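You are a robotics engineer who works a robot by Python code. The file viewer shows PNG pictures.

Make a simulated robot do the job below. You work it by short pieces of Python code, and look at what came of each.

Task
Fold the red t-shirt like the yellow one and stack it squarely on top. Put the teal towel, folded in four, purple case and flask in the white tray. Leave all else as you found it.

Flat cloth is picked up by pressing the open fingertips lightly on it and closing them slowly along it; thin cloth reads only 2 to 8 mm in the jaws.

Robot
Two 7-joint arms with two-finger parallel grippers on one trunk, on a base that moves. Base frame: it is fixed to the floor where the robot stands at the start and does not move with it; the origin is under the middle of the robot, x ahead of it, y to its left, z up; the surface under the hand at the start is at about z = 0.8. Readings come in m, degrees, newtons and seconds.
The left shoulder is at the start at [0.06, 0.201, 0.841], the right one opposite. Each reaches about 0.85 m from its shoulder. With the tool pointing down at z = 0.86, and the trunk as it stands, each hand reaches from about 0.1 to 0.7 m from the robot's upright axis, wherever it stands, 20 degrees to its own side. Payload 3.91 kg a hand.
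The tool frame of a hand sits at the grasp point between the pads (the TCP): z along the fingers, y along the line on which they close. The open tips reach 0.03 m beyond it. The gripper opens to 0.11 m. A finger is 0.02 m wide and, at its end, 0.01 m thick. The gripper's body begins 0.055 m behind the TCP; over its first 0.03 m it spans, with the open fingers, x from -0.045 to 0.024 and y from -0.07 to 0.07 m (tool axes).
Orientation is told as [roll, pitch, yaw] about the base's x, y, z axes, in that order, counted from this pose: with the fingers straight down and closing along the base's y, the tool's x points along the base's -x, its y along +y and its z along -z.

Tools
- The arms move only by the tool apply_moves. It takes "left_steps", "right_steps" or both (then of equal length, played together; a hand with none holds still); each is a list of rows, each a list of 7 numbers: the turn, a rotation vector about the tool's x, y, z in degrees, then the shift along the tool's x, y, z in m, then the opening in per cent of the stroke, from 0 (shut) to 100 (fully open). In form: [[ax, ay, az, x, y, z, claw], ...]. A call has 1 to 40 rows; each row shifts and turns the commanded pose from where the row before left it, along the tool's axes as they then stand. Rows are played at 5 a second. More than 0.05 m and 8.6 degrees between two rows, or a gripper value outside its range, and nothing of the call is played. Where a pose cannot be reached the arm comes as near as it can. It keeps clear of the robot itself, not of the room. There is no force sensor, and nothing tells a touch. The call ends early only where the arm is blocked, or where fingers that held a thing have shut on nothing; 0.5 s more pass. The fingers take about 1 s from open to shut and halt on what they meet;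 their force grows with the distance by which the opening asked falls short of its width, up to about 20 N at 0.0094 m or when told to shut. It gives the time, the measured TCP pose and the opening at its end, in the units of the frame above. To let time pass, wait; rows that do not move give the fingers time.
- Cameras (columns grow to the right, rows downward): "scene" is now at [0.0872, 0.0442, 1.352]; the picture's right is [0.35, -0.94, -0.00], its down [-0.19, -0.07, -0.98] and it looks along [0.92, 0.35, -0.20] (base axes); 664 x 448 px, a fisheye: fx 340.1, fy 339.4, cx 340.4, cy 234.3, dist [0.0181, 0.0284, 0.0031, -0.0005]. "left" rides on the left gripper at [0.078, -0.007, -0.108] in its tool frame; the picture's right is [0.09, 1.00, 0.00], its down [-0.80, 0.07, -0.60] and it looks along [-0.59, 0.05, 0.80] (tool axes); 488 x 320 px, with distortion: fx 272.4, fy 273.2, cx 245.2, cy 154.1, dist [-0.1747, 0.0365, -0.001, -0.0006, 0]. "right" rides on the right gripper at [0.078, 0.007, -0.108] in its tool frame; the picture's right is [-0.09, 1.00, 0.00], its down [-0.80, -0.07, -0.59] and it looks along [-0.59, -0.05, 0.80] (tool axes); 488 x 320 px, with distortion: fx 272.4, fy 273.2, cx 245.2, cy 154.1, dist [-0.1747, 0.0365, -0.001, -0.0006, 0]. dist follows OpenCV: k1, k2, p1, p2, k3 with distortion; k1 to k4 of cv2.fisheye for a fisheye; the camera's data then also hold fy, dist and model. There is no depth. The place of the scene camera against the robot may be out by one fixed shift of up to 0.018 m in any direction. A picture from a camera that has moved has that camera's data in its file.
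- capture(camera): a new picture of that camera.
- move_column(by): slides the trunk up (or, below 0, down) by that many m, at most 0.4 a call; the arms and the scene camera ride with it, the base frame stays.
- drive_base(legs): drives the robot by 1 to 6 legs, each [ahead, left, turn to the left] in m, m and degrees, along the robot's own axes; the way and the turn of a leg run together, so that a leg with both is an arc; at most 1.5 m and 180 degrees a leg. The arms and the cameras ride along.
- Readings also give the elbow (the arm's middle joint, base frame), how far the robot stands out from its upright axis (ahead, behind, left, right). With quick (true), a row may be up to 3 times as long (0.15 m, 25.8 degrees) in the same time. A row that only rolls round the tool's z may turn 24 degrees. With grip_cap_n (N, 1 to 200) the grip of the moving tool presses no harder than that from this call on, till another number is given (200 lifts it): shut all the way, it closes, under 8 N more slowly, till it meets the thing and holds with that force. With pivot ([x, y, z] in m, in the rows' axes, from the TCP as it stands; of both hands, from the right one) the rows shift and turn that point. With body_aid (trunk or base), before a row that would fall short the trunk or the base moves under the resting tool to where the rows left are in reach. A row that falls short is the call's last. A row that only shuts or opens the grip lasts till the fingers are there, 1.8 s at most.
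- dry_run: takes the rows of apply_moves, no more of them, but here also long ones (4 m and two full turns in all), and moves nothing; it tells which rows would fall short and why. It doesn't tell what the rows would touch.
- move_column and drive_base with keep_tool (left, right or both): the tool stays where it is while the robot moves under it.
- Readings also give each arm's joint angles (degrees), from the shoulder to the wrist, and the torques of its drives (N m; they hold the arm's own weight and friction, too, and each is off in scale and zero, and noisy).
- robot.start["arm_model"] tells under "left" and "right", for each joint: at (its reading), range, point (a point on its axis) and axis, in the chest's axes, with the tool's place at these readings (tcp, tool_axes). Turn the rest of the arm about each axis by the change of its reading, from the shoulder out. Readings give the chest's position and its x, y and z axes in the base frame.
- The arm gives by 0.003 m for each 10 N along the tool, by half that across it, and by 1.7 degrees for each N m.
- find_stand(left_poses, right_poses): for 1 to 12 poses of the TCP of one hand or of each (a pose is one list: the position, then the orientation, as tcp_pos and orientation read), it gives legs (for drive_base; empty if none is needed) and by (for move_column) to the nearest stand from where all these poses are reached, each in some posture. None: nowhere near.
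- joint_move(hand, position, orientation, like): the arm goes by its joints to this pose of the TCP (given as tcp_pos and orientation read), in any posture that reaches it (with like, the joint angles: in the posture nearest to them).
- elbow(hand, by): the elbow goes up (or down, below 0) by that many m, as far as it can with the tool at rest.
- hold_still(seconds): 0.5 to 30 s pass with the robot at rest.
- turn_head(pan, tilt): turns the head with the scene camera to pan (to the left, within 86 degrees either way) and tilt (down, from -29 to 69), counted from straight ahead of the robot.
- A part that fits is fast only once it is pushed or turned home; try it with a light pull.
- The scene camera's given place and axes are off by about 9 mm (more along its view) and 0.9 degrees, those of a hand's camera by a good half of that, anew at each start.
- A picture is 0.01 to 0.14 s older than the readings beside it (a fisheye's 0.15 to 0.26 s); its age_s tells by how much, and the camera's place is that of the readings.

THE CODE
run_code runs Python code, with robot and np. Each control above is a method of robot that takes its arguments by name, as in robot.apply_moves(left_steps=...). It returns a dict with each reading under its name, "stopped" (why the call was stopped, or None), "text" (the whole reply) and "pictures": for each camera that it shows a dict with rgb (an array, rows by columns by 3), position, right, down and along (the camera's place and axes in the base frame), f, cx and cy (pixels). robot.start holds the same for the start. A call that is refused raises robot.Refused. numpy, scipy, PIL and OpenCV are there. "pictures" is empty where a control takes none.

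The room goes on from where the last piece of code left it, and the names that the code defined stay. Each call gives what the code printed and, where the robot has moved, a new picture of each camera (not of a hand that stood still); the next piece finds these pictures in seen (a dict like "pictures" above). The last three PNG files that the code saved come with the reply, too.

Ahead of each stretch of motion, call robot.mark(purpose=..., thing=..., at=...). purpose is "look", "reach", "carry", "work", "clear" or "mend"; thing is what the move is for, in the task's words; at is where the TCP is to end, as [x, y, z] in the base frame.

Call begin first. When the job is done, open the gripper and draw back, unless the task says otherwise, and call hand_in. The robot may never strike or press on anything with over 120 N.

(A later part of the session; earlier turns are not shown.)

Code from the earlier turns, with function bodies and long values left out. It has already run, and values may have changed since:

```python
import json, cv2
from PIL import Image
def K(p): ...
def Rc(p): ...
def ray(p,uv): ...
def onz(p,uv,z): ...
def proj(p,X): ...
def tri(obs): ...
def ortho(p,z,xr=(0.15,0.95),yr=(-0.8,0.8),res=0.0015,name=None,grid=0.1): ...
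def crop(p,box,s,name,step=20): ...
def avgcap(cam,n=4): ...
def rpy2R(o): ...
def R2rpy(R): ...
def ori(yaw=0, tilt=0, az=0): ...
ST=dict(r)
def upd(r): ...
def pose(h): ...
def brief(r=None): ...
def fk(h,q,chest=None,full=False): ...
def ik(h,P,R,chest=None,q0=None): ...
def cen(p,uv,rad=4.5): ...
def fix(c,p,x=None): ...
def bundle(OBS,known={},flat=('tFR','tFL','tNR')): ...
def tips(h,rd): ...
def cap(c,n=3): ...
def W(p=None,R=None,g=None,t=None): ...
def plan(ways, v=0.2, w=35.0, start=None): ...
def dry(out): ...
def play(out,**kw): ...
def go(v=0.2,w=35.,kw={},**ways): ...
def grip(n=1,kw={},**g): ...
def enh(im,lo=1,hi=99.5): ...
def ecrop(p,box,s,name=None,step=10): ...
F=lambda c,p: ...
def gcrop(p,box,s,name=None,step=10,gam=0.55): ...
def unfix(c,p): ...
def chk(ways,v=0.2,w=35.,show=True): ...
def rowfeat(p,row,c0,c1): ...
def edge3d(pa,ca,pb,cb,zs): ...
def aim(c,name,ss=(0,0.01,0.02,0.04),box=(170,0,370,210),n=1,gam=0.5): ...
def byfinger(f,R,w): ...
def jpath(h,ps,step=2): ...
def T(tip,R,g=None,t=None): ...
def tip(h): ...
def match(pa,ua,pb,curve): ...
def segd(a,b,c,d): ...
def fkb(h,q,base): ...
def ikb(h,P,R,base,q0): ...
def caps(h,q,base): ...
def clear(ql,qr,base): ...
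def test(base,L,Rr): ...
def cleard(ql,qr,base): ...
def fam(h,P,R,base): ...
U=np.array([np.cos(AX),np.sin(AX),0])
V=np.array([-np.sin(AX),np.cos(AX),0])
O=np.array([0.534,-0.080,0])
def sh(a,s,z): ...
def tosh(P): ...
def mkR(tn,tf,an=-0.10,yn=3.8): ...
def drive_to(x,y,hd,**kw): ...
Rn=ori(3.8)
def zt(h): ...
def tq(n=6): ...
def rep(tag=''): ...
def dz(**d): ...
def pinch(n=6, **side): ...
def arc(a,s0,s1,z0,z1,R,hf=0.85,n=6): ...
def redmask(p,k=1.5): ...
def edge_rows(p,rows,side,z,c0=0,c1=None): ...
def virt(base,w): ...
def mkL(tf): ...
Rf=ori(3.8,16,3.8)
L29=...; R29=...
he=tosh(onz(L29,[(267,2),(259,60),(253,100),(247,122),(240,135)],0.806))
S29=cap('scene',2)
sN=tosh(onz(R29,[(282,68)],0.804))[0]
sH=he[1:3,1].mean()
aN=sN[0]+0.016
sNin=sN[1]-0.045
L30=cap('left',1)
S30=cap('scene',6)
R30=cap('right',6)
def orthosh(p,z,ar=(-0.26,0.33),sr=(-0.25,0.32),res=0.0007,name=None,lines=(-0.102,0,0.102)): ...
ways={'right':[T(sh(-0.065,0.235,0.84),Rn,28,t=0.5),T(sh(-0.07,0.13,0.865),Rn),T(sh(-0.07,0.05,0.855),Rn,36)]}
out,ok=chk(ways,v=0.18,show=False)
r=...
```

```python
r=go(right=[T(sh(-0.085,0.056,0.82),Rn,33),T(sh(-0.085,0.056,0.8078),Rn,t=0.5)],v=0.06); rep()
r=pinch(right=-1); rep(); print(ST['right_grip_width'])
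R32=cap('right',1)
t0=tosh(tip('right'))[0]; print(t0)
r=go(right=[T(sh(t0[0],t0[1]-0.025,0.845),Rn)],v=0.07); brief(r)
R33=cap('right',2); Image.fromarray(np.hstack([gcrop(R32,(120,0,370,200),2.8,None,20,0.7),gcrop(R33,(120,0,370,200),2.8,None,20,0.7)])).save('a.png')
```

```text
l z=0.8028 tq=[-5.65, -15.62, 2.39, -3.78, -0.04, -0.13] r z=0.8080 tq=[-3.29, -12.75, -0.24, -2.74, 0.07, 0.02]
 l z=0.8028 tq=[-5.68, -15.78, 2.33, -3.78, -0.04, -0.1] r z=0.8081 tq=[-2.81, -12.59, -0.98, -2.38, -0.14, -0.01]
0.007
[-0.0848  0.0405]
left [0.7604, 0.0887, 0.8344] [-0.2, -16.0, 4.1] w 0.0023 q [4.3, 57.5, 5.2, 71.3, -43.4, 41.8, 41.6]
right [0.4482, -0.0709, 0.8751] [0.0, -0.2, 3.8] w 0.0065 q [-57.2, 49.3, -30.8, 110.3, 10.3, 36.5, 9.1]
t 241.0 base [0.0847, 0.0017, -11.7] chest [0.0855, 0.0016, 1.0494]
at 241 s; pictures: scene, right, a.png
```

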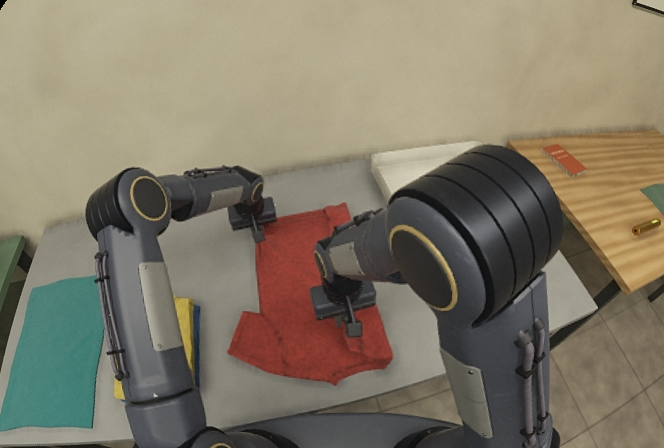

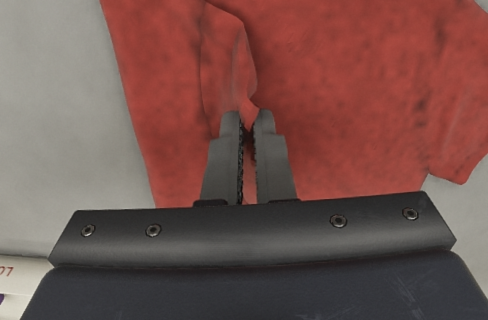

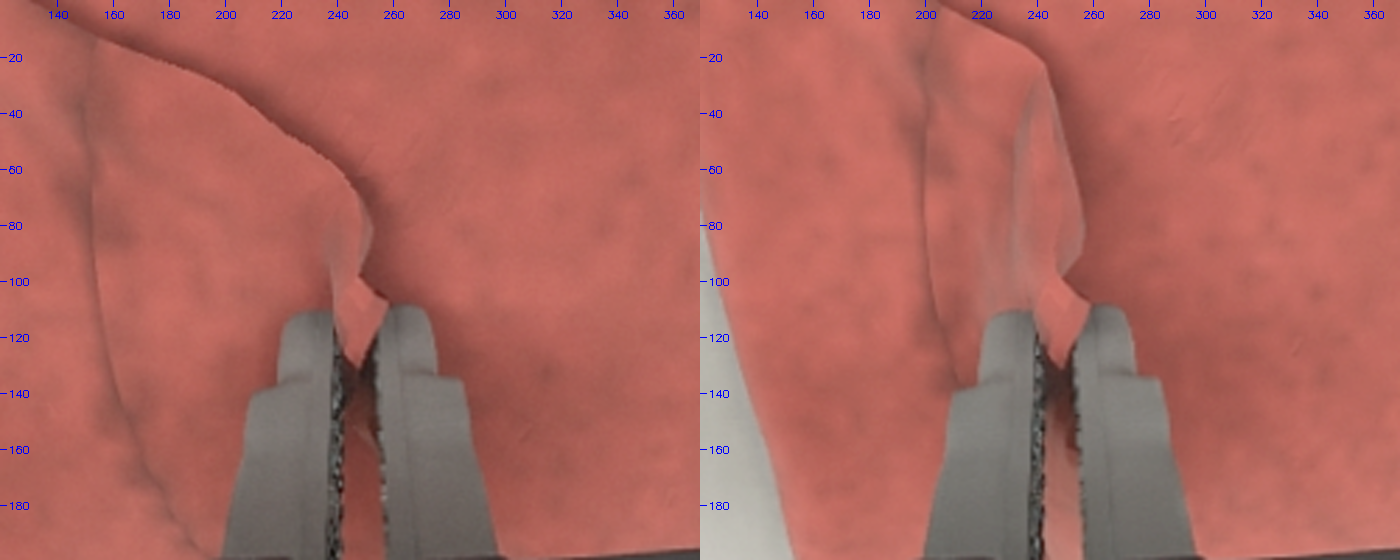

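```python
a=t0[0]
r=go(right=[T(sh(a,-0.04,0.888),Rn),T(sh(a,-0.095,0.888),Rn),T(sh(a,-0.135,0.877),Rn)],v=0.1)
R34=cap('right',1)
r=go(right=[T(sh(a,-0.09,0.872),Rn),T(sh(a,-0.045,0.846),Rn),T(sh(a,-0.02,0.8145),Rn)],v=0.09); brief(r)
R35=cap('right',2); S35=cap('scene',3)
print('R',edge_rows(R35,[2,30,60,100,140,190],-1,0.806))
Image.fromarray(np.hstack([orthosh(S35,0.806),orthosh(R35,0.806)])).save('a.png'); gcrop(R34,(100,0,400,210),3,'b.png',20,0.7);
```

```text
left [0.7602, 0.0882, 0.8343] [-0.2, -16.0, 4.1] w 0.0023 q [4.3, 57.6, 5.2, 71.4, -43.4, 41.7, 41.7]
right [0.4496, -0.1052, 0.8443] [0.1, 0.3, 3.8] w 0.0065 q [-50.3, 51.3, -29.6, 112.4, 10.4, 30.9, 3.7]
t 246.5 base [0.0847, 0.0017, -11.7] chest [0.0856, 0.0013, 1.0498]
R [[-0.163, -0.096], [-0.148, -0.096], [-0.131, -0.095], [-0.105, -0.095], [-0.076, -0.095], [-0.031, -0.096]]
at 247 s; pictures: scene, right, a.png, b.png
```

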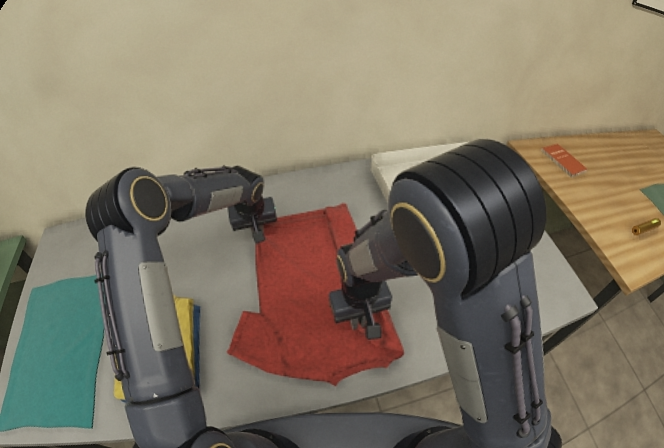

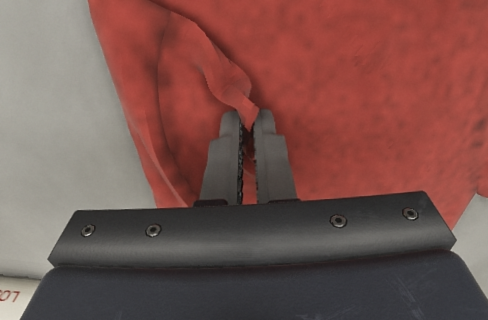

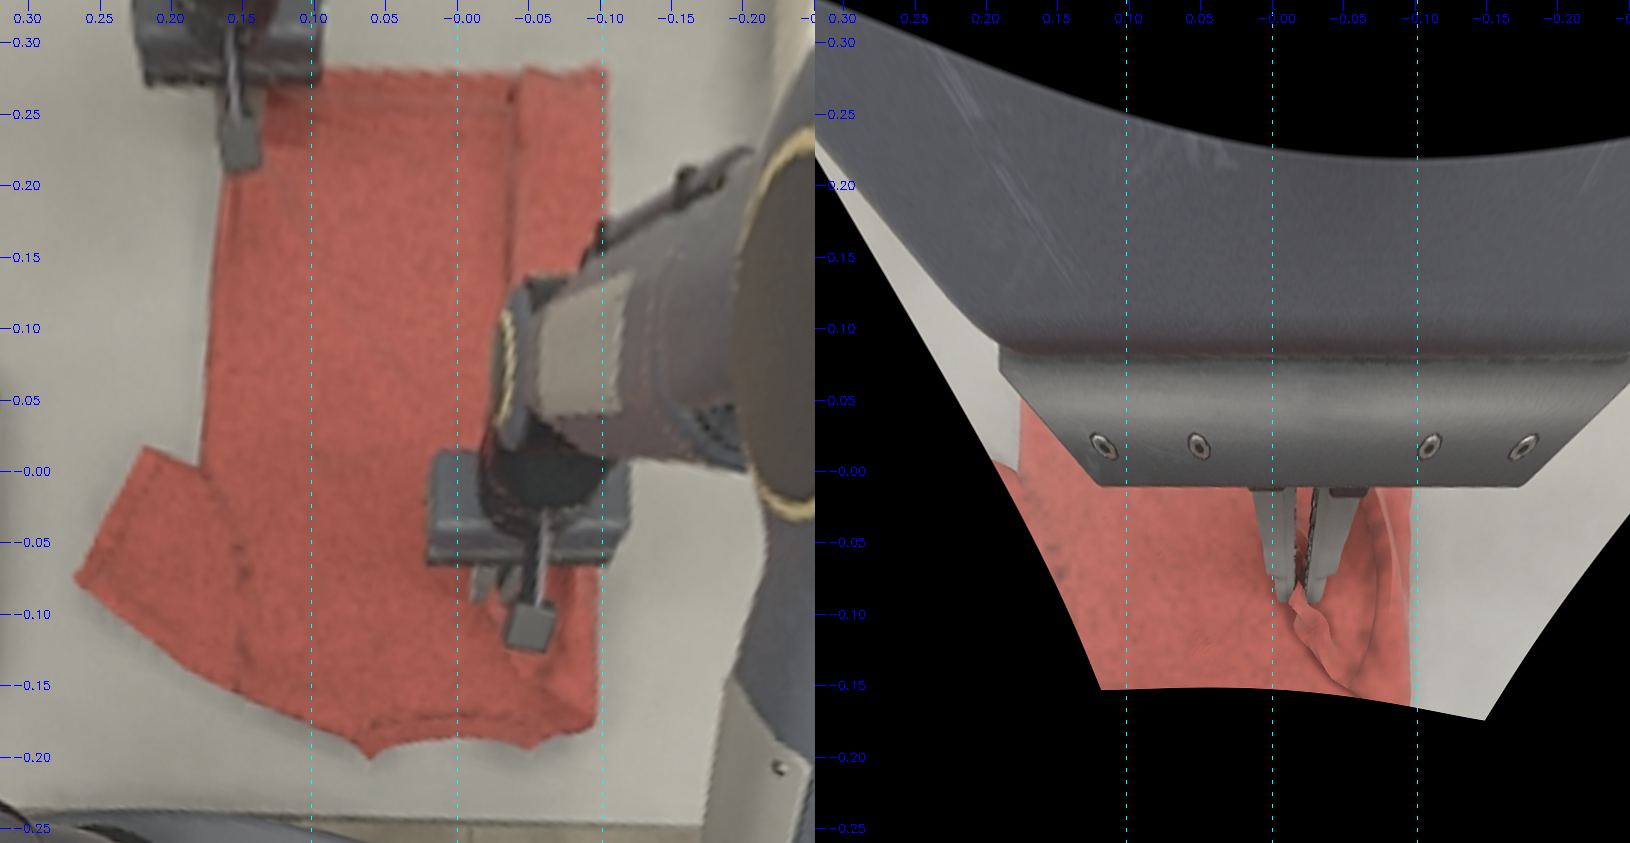

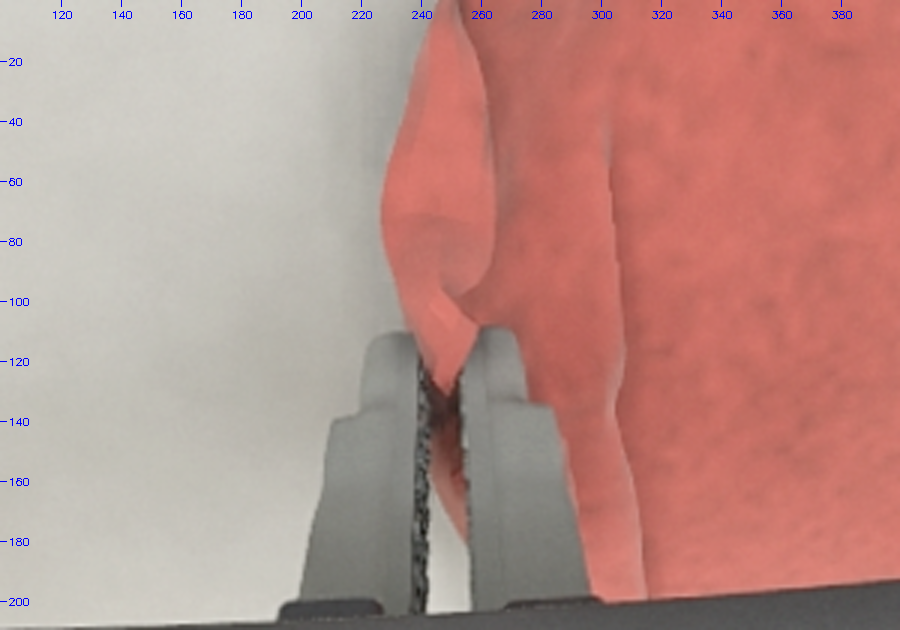

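```python
robot.mark(purpose="reach", thing="red t-shirt", at=sh(-0.06,0.238,0.87).tolist())
play({'right':[[0,0,0,0,0.004,0,13],[0,0,0,0,0.004,0,24],[0,0,0,0,0.002,-0.002,28]]})
r=go(right=[T(sh(a,0.0,0.85),Rn,t=0.5),T(sh(-0.075,0.06,0.885),Rn)],v=0.15)
R36=cap('right',4); S36=cap('scene',3)
Image.fromarray(np.hstack([orthosh(S36,0.806),orthosh(R36,0.806)])).save('a.png'); Image.fromarray(np.hstack([gcrop(R36,(40,0,260,210),3.3,None,20,0.7),ecrop(R36,(40,0,260,210),3.3,None,20)])).save('b.png');
```

```text
at 250 s; pictures: scene, right, a.png, b.png
```

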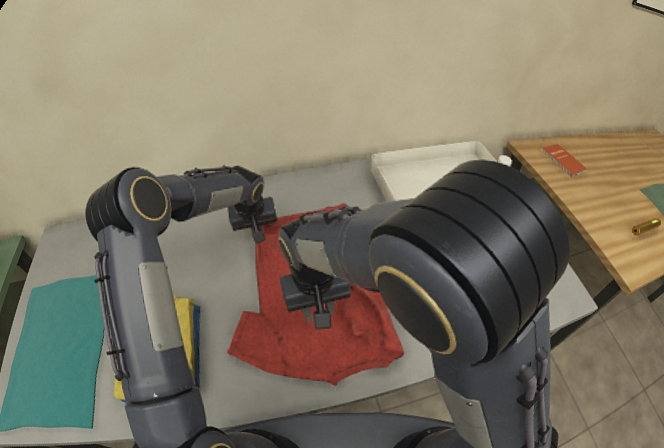

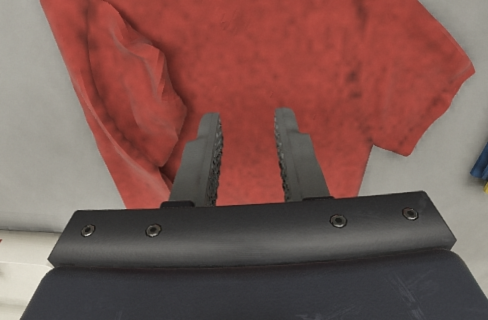

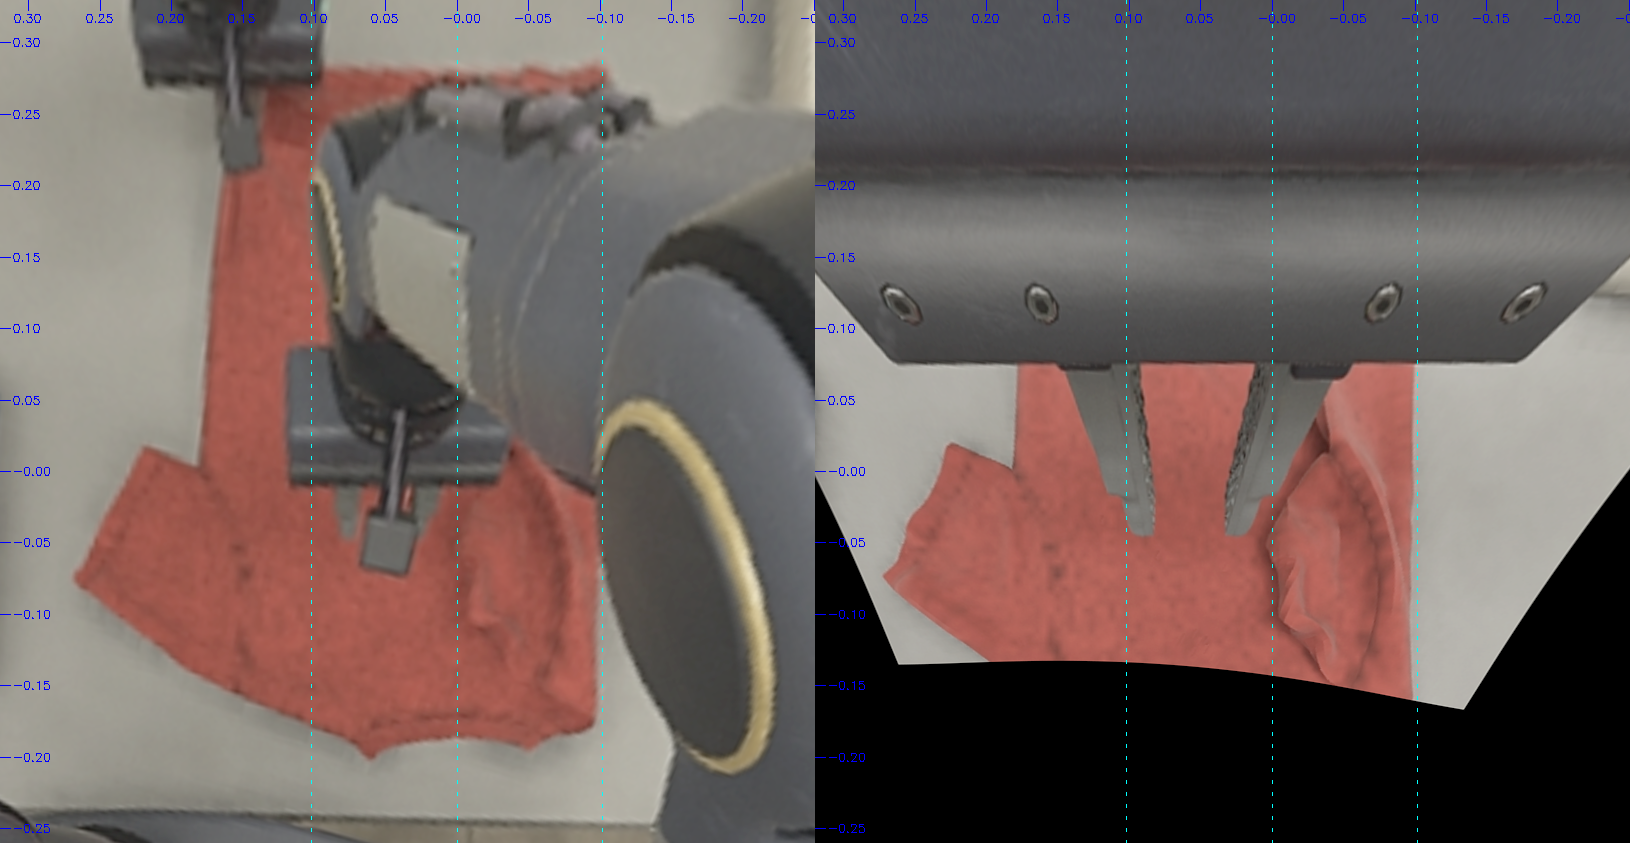

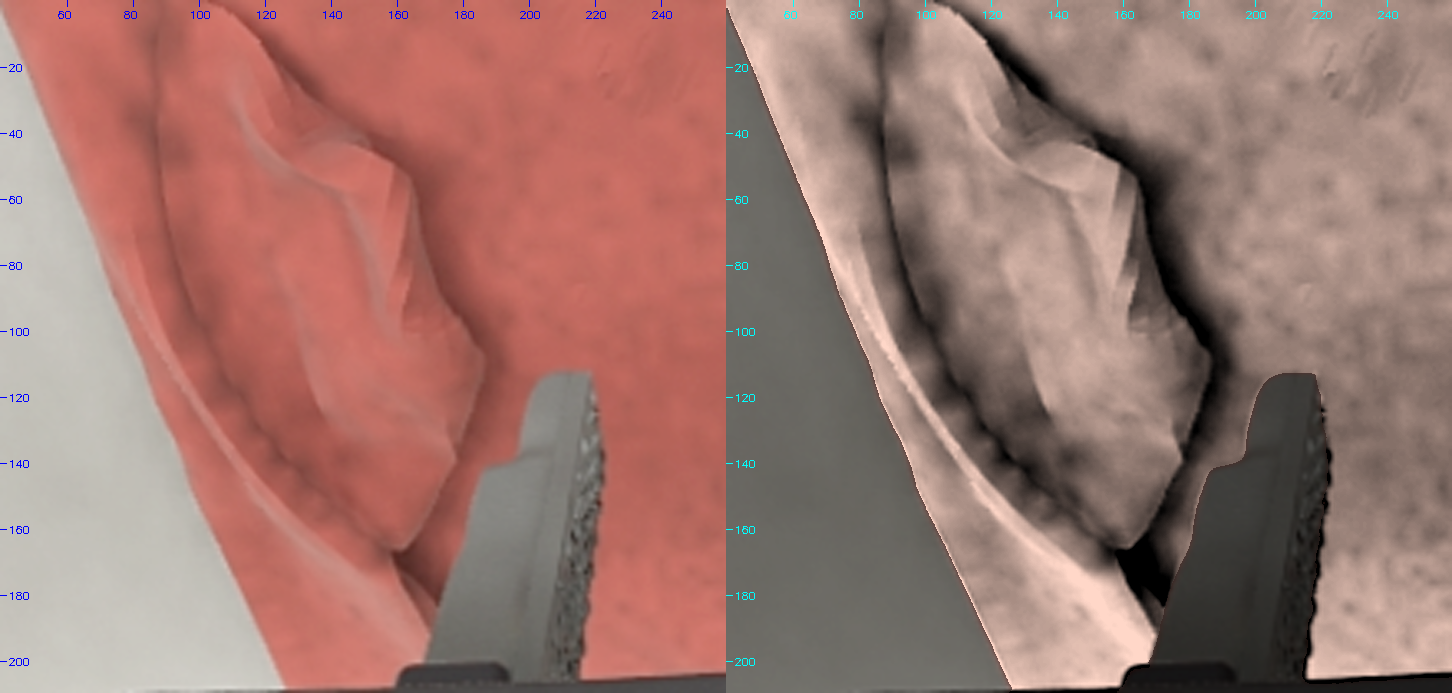

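```python
sN=tosh(onz(R36,[(474,70)],0.805))[0]; print(sN)
aN=sN[0]+0.016; sNin=sN[1]-0.046
robot.mark(purpose="reach", thing="red t-shirt", at=sh(aN,sNin+0.015,0.832).tolist())
out,ok=chk({'right':[T(sh(aN,sNin-0.01,0.85),Rn,28),T(sh(aN,sNin+0.015,0.815),Rn,27,t=0.4),T(sh(aN,sNin+0.015,0.8012),Rn,t=0.6)]},v=0.16,show=False)
if ok:
    r=play(out); rep(); Ra=cap('right',1)
    r=pinch(right=-1); brief(r); rep()
    R30=cap('right',1); Image.fromarray(np.hstack([gcrop(Ra,(170,50,330,200),4.5,None,20,0.7),gcrop(R30,(170,50,330,200),4.5,None,20,0.7)])).save('a.png')
    print(tosh(tip('left')),tosh(tip('right')))
```

```text
[-0.0743  0.2723]
13 rows every row is in reach
 l z=0.8028 tq=[-5.38, -15.69, 2.29, -3.85, -0.04, 0.05] r z=0.8031 tq=[-2.23, -14.04, -0.7, -3.53, 0.09, -0.22]
left [0.7602, 0.0883, 0.8344] [-0.2, -16.0, 4.1] w 0.0023 q [4.2, 57.6, 5.2, 71.2, -43.4, 41.8, 41.7]
right [0.4608, 0.146, 0.8331] [0.1, 0.1, 3.9] w 0.0023 q [-69.4, 73.3, -23.7, 78.6, 16.8, 48.7, 29.7]
t 254.0 base [0.0847, 0.0018, -11.7] chest [0.0853, 0.002, 1.0495]
 l z=0.8028 tq=[-5.41, -15.78, 2.02, -3.69, -0.1, -0.01] r z=0.8031 tq=[-1.85, -14.19, -1.23, -2.34, -0.29, 0.08]
[[0.2451 0.1529]] [[-0.0581  0.2304]]
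at 254 s; pictures: scene, right, a.png
```

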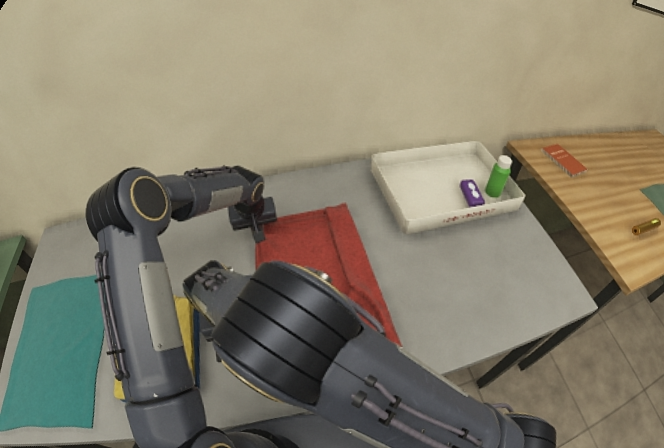

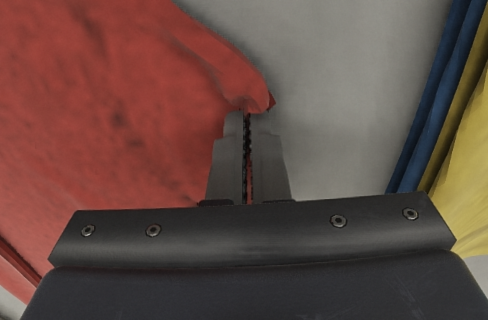

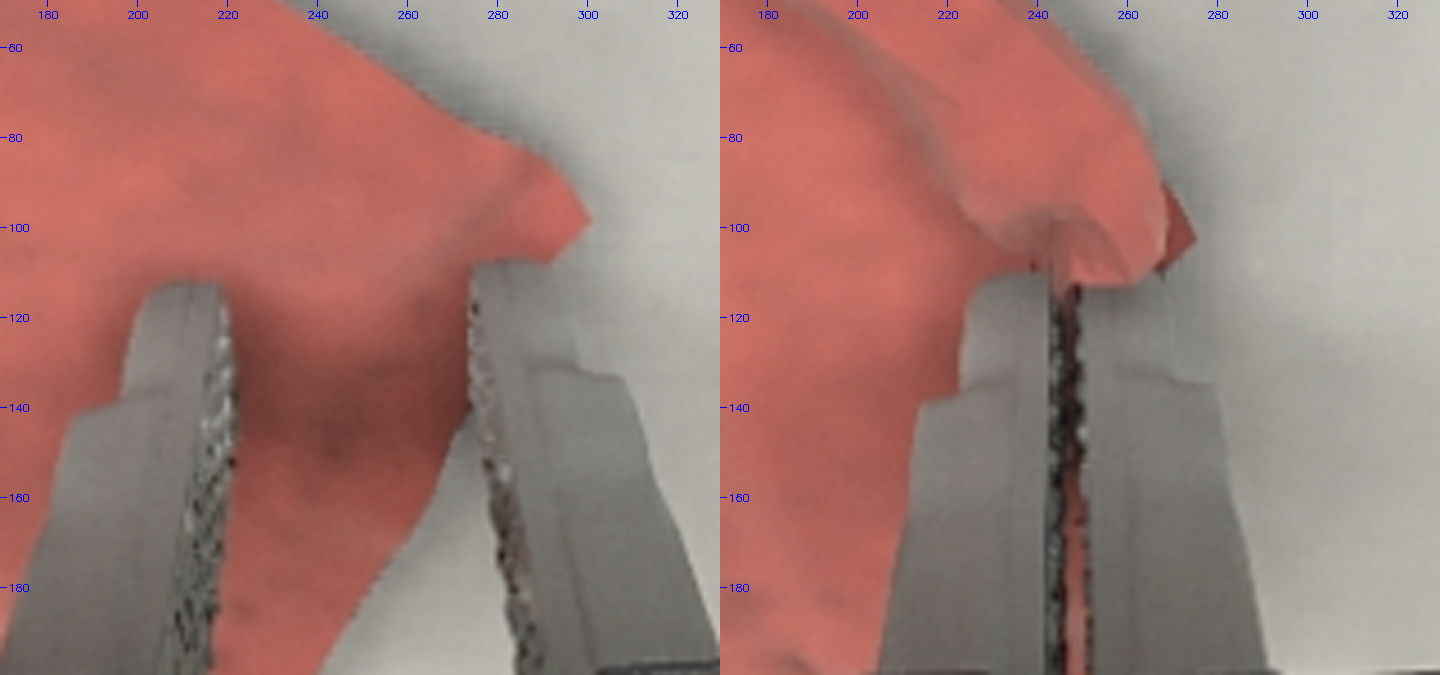

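```python
robot.mark(purpose="work", thing="red t-shirt", at=sh(-0.058,-0.015,0.856).tolist())
ways={'right':arc(-0.058,0.2304,-0.013,0.803,0.827,Rn,0.78),'left':arc(0.245,0.153,0.05,0.806,0.815,Rf,0.8)}
out,ok=chk(ways,v=0.12,show=False)
if ok:
    r=play(out); brief(r)
    L37=cap('left',2); R37=cap('right',2); S37=cap('scene',3)
    print('R',edge_rows(R37,[2,30,60,100,140,180],1,0.806)); print('L',edge_rows(L37,[2,40,80,120,150],1,0.806))
    orthosh(S37,0.806,name='a.png',lines=(-0.098,0.004,0.106))
```

```text
17 rows every row is in reach
left [0.7669, -0.0151, 0.8424] [0.3, -16.1, 3.9] w 0.0023 q [-5.7, 65.7, 6.3, 59.9, -43.4, 49.7, 48.2]
right [0.4764, -0.0987, 0.8552] [-0.2, -0.2, 3.8] w 0.0023 q [-50.7, 52.4, -30.6, 106.7, 10.5, 35.4, 4.0]
t 257.8 base [0.0847, 0.0017, -11.7] chest [0.0859, 0.0011, 1.0498]
R [[-0.122, 0.107], [-0.106, 0.107], [-0.087, 0.107], [-0.059, 0.107], [-0.026, 0.107], [0.014, 0.108]]
L [[0.168, 0.111], [0.189, 0.11], [0.215, 0.11], [0.247, 0.109], [0.279, 0.107]]
at 258 s; pictures: scene, right, left, a.png
```

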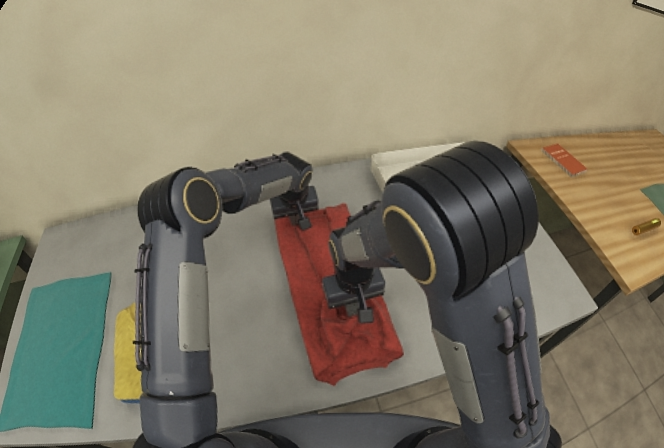

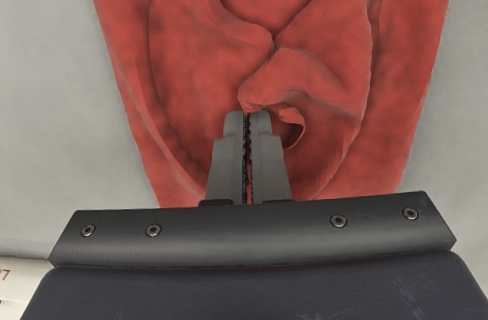

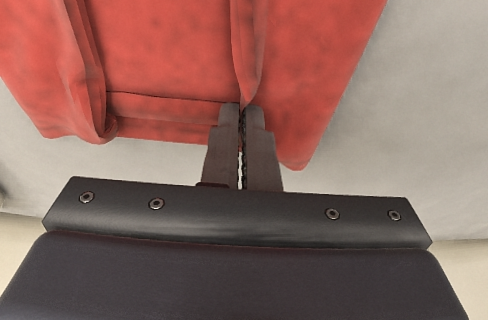

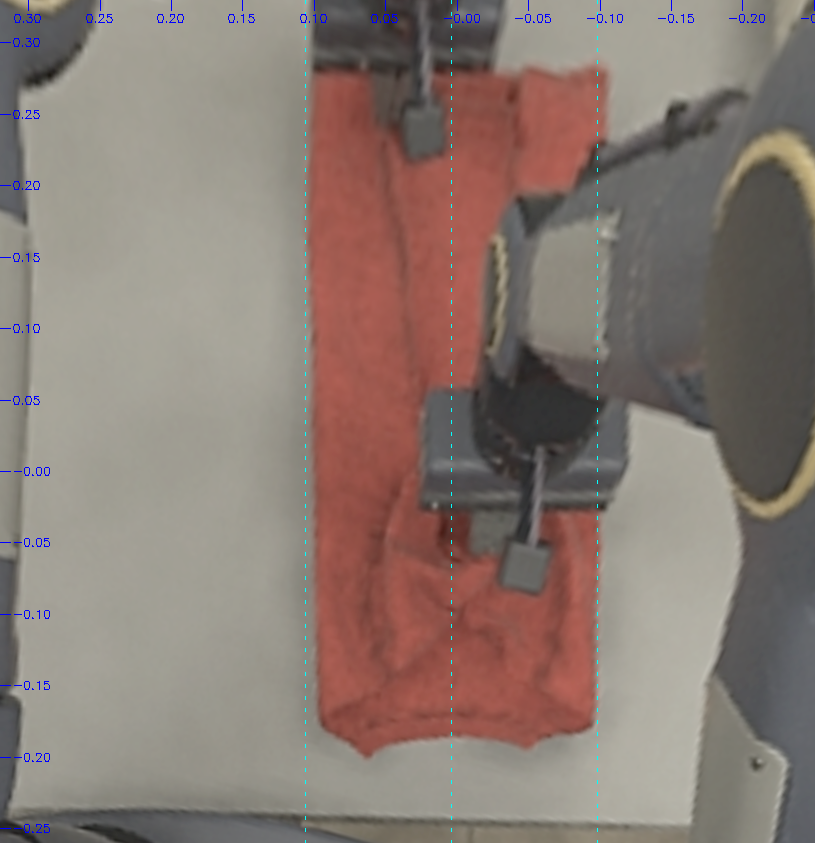

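```python
robot.mark(purpose="clear", thing="red t-shirt", at=sh(-0.12,-0.13,0.99).tolist())
play({'right':[[0,0,0,0,-0.004,0,10],[0,0,0,0,-0.004,0,22]],'left':[[0,0,0,0,-0.002,0,10],[0,0,0,0,-0.002,0,20]]})
ways={'right':[T(sh(-0.058,-0.036,0.835),Rn,t=0.5),T(sh(-0.062,-0.06,0.885),Rn,t=0.4),T(sh(-0.10,-0.14,0.96),Rn,30)],
      'left':[T(sh(0.245,0.030,0.822),Rf,t=0.5),T(sh(0.235,0.04,0.88),Rf,t=0.4),T(sh(0.0,0.15,0.97),Rn,30)]}
out,ok=chk(ways,v=0.22,show=False)
if ok:
    r=play(out); brief(r)
    S38=cap('scene',6); L38=cap('left',3); R38=cap('right',3)
    Image.fromarray(np.hstack([orthosh(S38,0.808,sr=(-0.18,0.2)),orthosh(L38,0.808,sr=(-0.18,0.2)),orthosh(R38,0.808,sr=(-0.18,0.2))])).save('a.png')
```

```text
15 rows every row is in reach
left [0.5247, 0.0712, 0.9995] [-0.2, 0.1, 3.6] w 0.0312 q [-2.9, 20.7, 14.4, 106.2, -27.3, 62.6, 46.7]
right [0.4433, -0.2266, 0.9902] [0.2, 0.1, 3.9] w 0.0325 q [-50.6, 24.4, -42.7, 110.4, -4.0, 54.8, -3.2]
t 263.2 base [0.0847, 0.0017, -11.7] chest [0.085, 0.001, 1.0493]
at 263 s; pictures: scene, right, left, a.png
```

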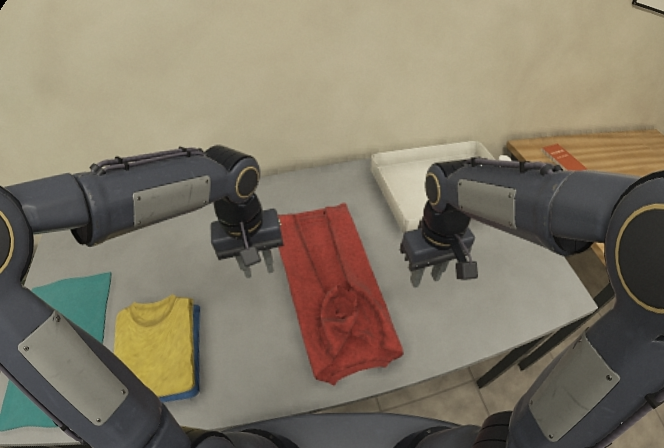

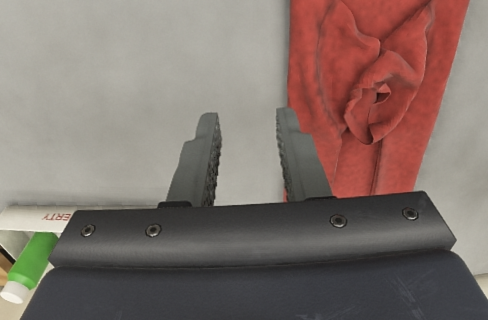

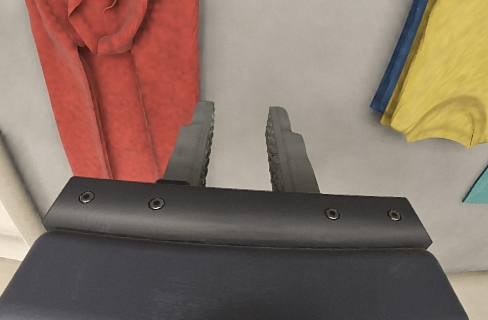

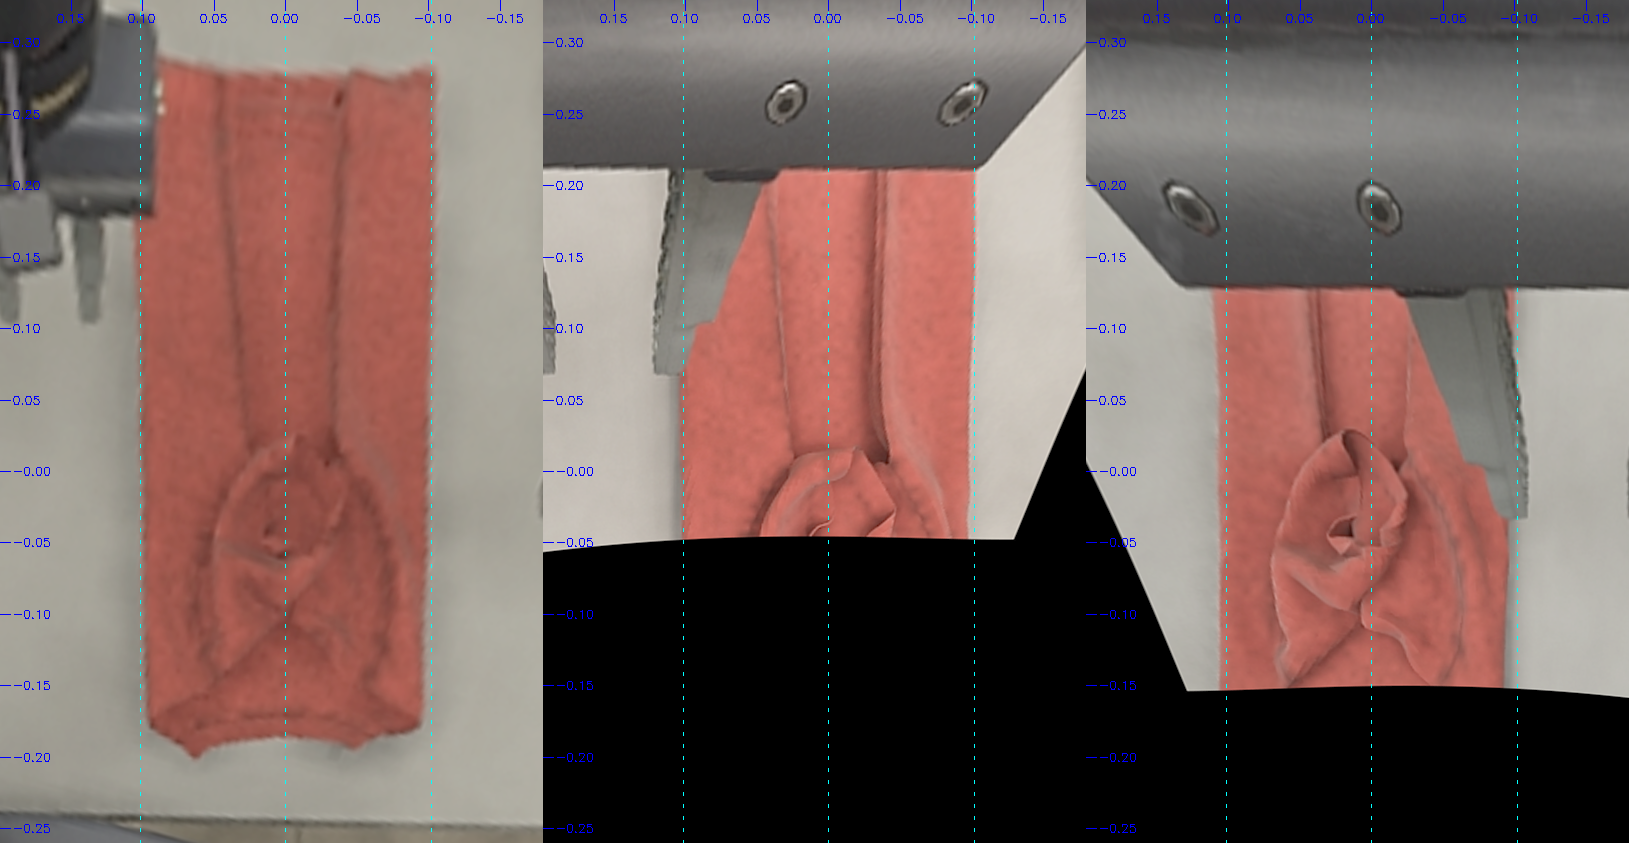

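```python
R38=cap('right',8); L38=cap('left',8); S38=cap('scene',8)
gcrop(R38,(290,0,460,170),6,'a.png',10,0.6); gcrop(L38,(30,0,190,80),7,'b.png',10,0.7); ecrop(S38,(295,265,395,365),9,'c.png');
```

```text
at 263 s; pictures: a.png, b.png, c.png
```

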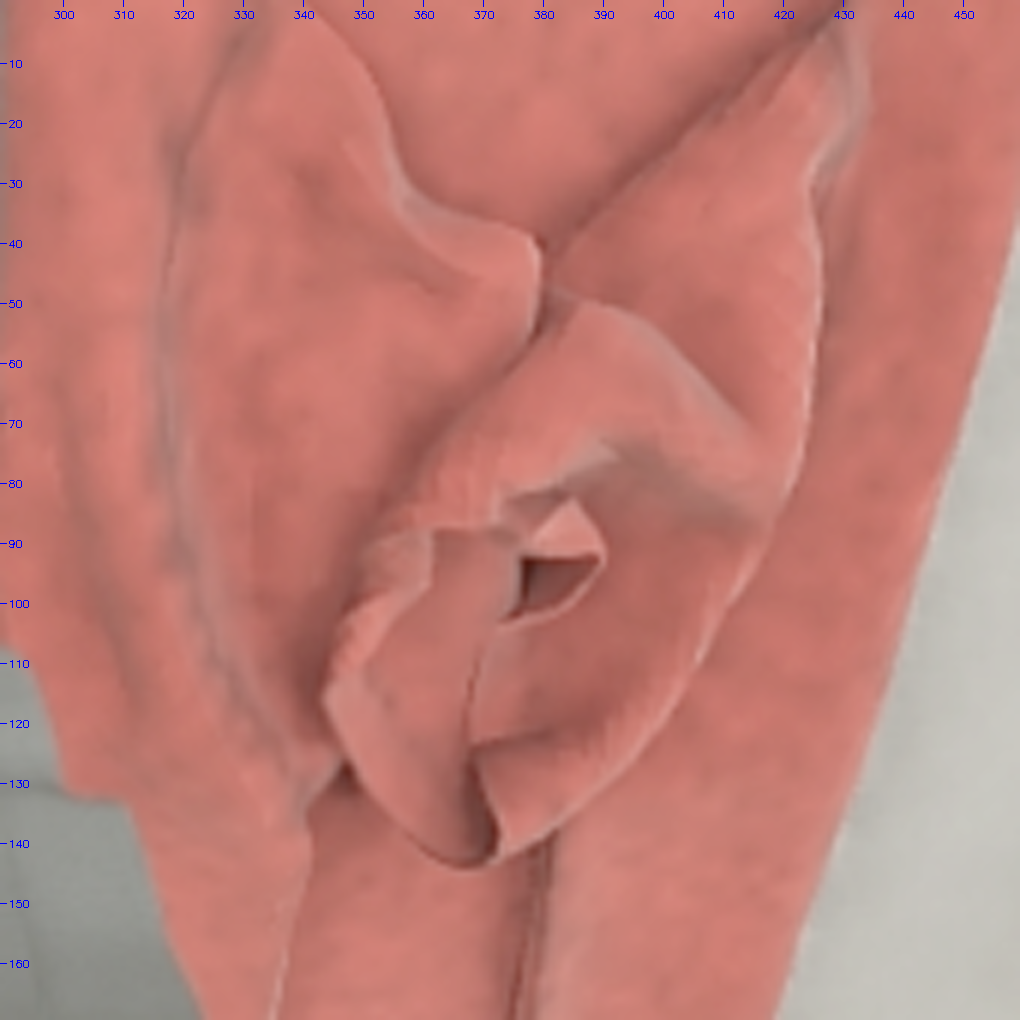

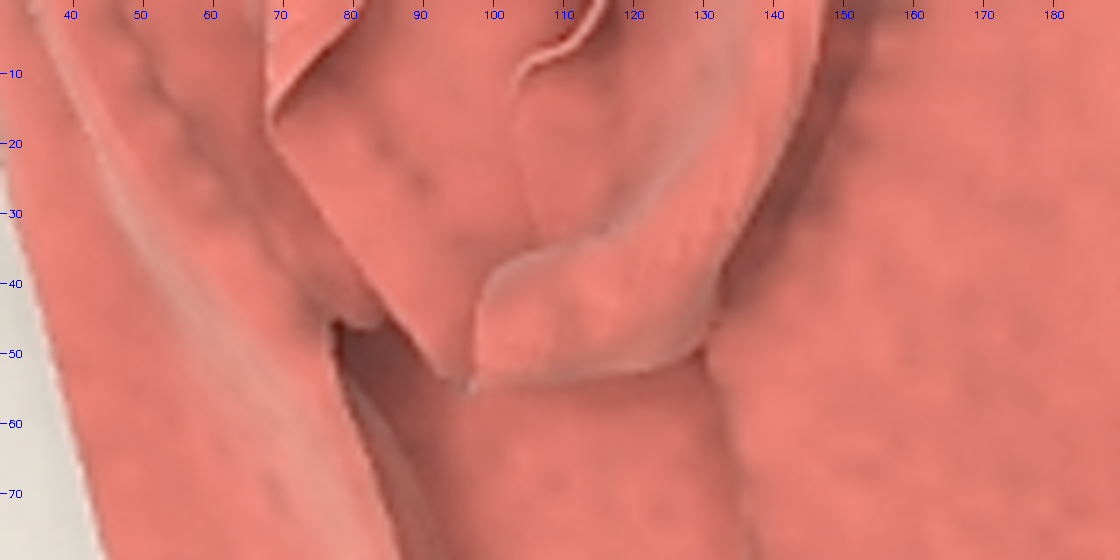

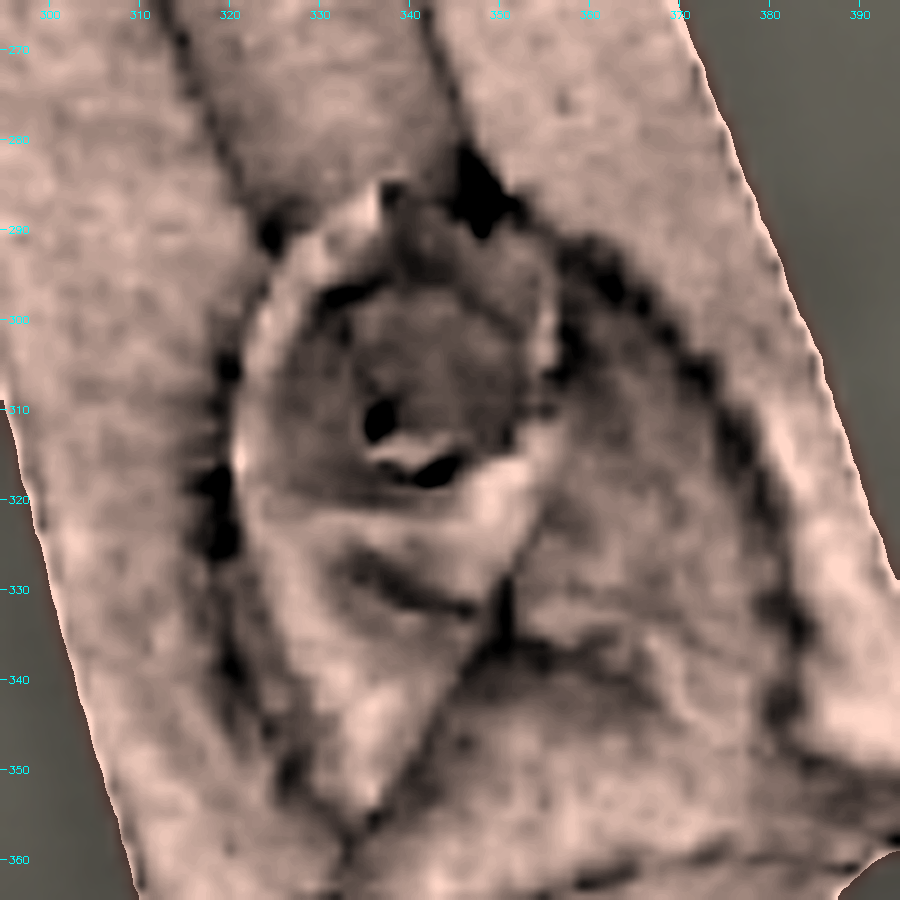

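```python
for a_,b_ in [((344,115),(68,17)),((372,143),(97,55)),((373,103),(103,10)),((368,124),(101,37)),((339,133),(77,46))]:
    X,e=tri([(R38,a_),(L38,b_)]); print(tosh(X),X[2].round(4),round(e[0],4))
for a_,b_ in [((385,83),(339,316)),((390,75),(344,319)),((421,78),(322,321)),((372,143),(337,285)),((379,41),(351,334))]:
    X,e=tri([(R38,a_),(S38,b_)]); print(tosh(X),X[2].round(4),round(e[0],4))
```

```text
[[-0.0303 -0.0324]] 0.8304 0.0005
[[0.0043 0.0022]] 0.8434 0.0015
[[-0.0371  0.0046]] 0.8209 0.0012
[[-0.0106  0.0009]] 0.8255 0.0021
[[ 0.0014 -0.0325]] 0.8214 0.0012
[[-0.0637  0.0124]] 0.8267 0.0015
[[-0.0807  0.0067]] 0.8444 0.0007
[[-0.0704  0.051 ]] 0.8346 0.0029
[[-0.0004 -0.001 ]] 0.85 0.0014
[[-0.1095 -0.0006]] 0.823 0.0012
at 263 s; pictures: none, as the robot has not moved
```

```python
robot.mark(purpose="mend", thing="red t-shirt", at=sh(-0.06,0.012,0.85).tolist())
r=go(right=[T(sh(-0.075,-0.03,0.90),Rn),T(sh(-0.066,0.012,0.872),Rn,26)],v=0.18); brief(r)
R39=cap('right',6); gcrop(R39,(150,0,350,190),5.5,'a.png',10,0.6)
print(proj(R39,[sh(-0.0637,0.0124,0.8267),sh(-0.0371,0.0046,0.8209),sh(-0.0303,-0.0324,0.8304),sh(-0.0807,0.0067,0.8444)]))
```

```text
left [0.5247, 0.0717, 0.9995] [-0.2, 0.1, 3.6] w 0.0312 q [-2.9, 20.7, 14.4, 106.2, -27.3, 62.6, 46.7]
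right [0.4671, -0.0725, 0.9018] [0.0, -0.1, 3.8] w 0.0283 q [-56.7, 47.3, -31.5, 105.8, 8.3, 42.8, 9.7]
t 265.6 base [0.0847, 0.0017, -11.7] chest [0.0851, 0.0015, 1.0491]
[[246.5607  96.5991]
 [239.4204 124.6352]
 [194.1126 141.3056]
 [235.857   84.6508]]
at 266 s; pictures: scene, right, a.png
```

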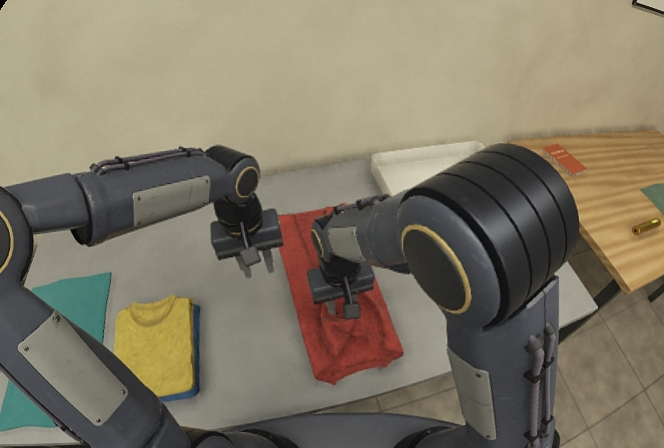

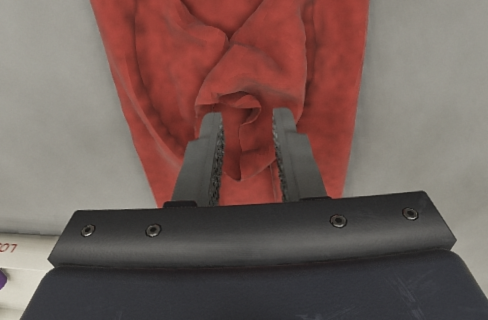

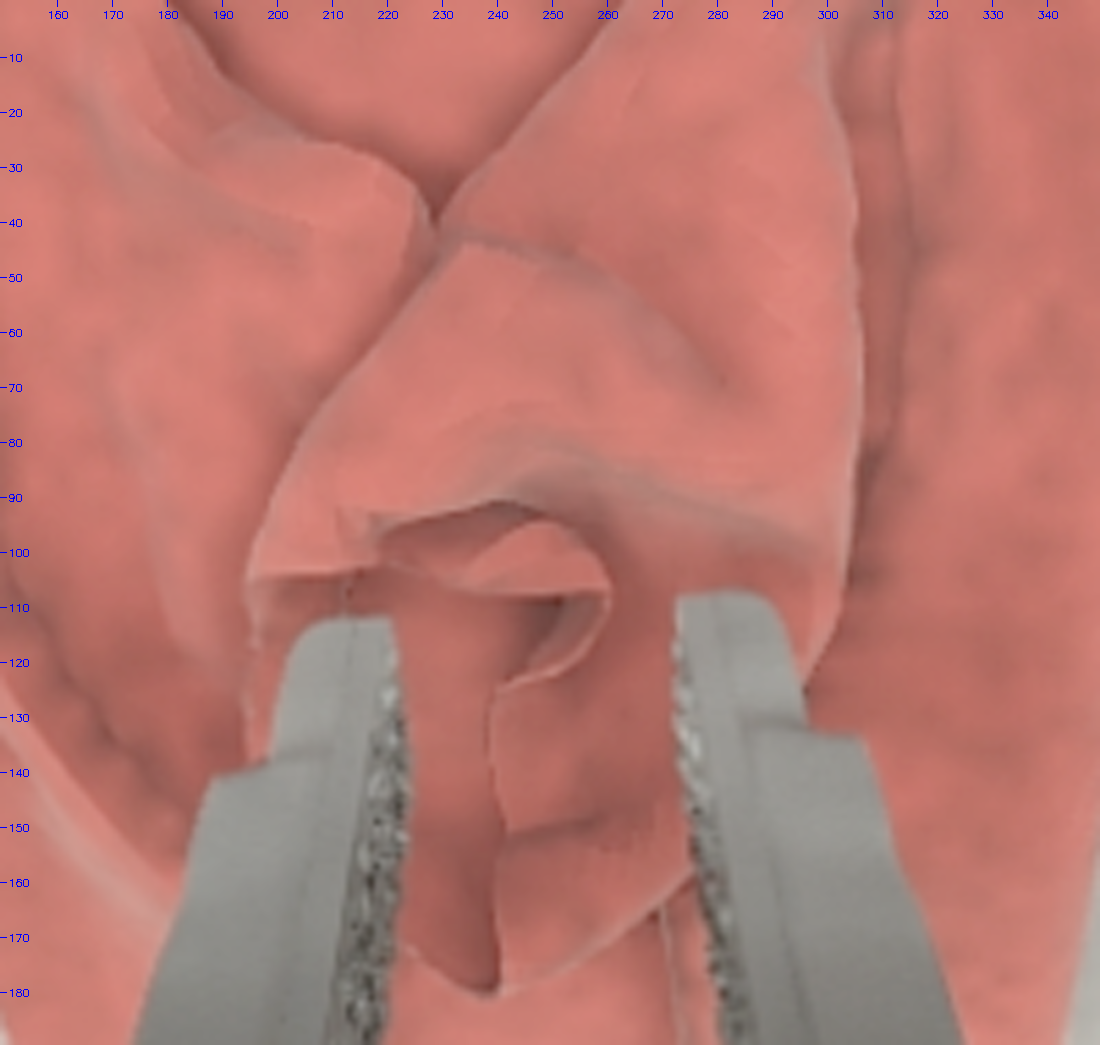

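```python
for a_,b_ in [((390,92),(260,107.5)),((385,83),(248,95)),((373,103),(240,125)),((361,88),(195,104)),((372,87),(218,102)),((390,75),(240,90))]:
    X,e=tri([(R38,a_),(R39,b_)]); print(tosh(X),X[2].round(4),round(e[0],4))
```

```text
[[-0.0529  0.0218]] 0.824 0.0001
[[-0.0639  0.0135]] 0.824 0.0002
[[-0.0376  0.005 ]] 0.821 0.0007
[[-0.0681 -0.0226]] 0.8429 0.0005
[[-0.0657 -0.0076]] 0.8368 0.0002
[[-0.0778  0.0088]] 0.8412 0.0022
at 266 s; pictures: none, as the robot has not moved
```

```python
print('edge before',edge_rows(R39,[2,60,120,180],1,0.812))
r=go(right=[T(sh(-0.058,0.0125,0.84),Rn,30),T(sh(-0.058,0.0125,0.8175),Rn,t=0.6)],v=0.07)
r=pinch(right=-1); print(ST['right_grip_width'],tosh(tip('right')))
Ra=cap('right',1)
r=go(right=[T(sh(-0.063,-0.015,0.838),Rn),T(sh(-0.068,-0.04,0.834),Rn)],v=0.05); brief(r)
Rb=cap('right',2); print('edge',edge_rows(Rb,[2,60,120,180],1,0.812))
Image.fromarray(np.hstack([gcrop(Ra,(150,0,400,210),2.8,None,20,0.6),gcrop(Rb,(180,0,430,210),2.8,None,20,0.6)])).save('a.png')
```

```text
edge before [[-0.124, 0.102], [-0.082, 0.102], [-0.03, 0.103], [0.039, 0.102]]
0.0026 [[-0.0571 -0.001 ]]
left [0.5247, 0.0716, 0.9995] [-0.2, 0.1, 3.6] w 0.0312 q [-2.9, 20.6, 14.4, 106.2, -27.3, 62.6, 46.7]
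right [0.4684, -0.1238, 0.8632] [-0.2, -0.2, 3.8] w 0.0026 q [-48.8, 48.9, -31.5, 109.6, 8.4, 35.0, 2.2]
t 271.4 base [0.0847, 0.0017, -11.7] chest [0.0852, 0.0014, 1.0491]
edge [[-0.132, 0.101], [-0.096, 0.099], [-0.051, 0.1], [0.008, 0.1]]
at 271 s; pictures: scene, right, a.png
```

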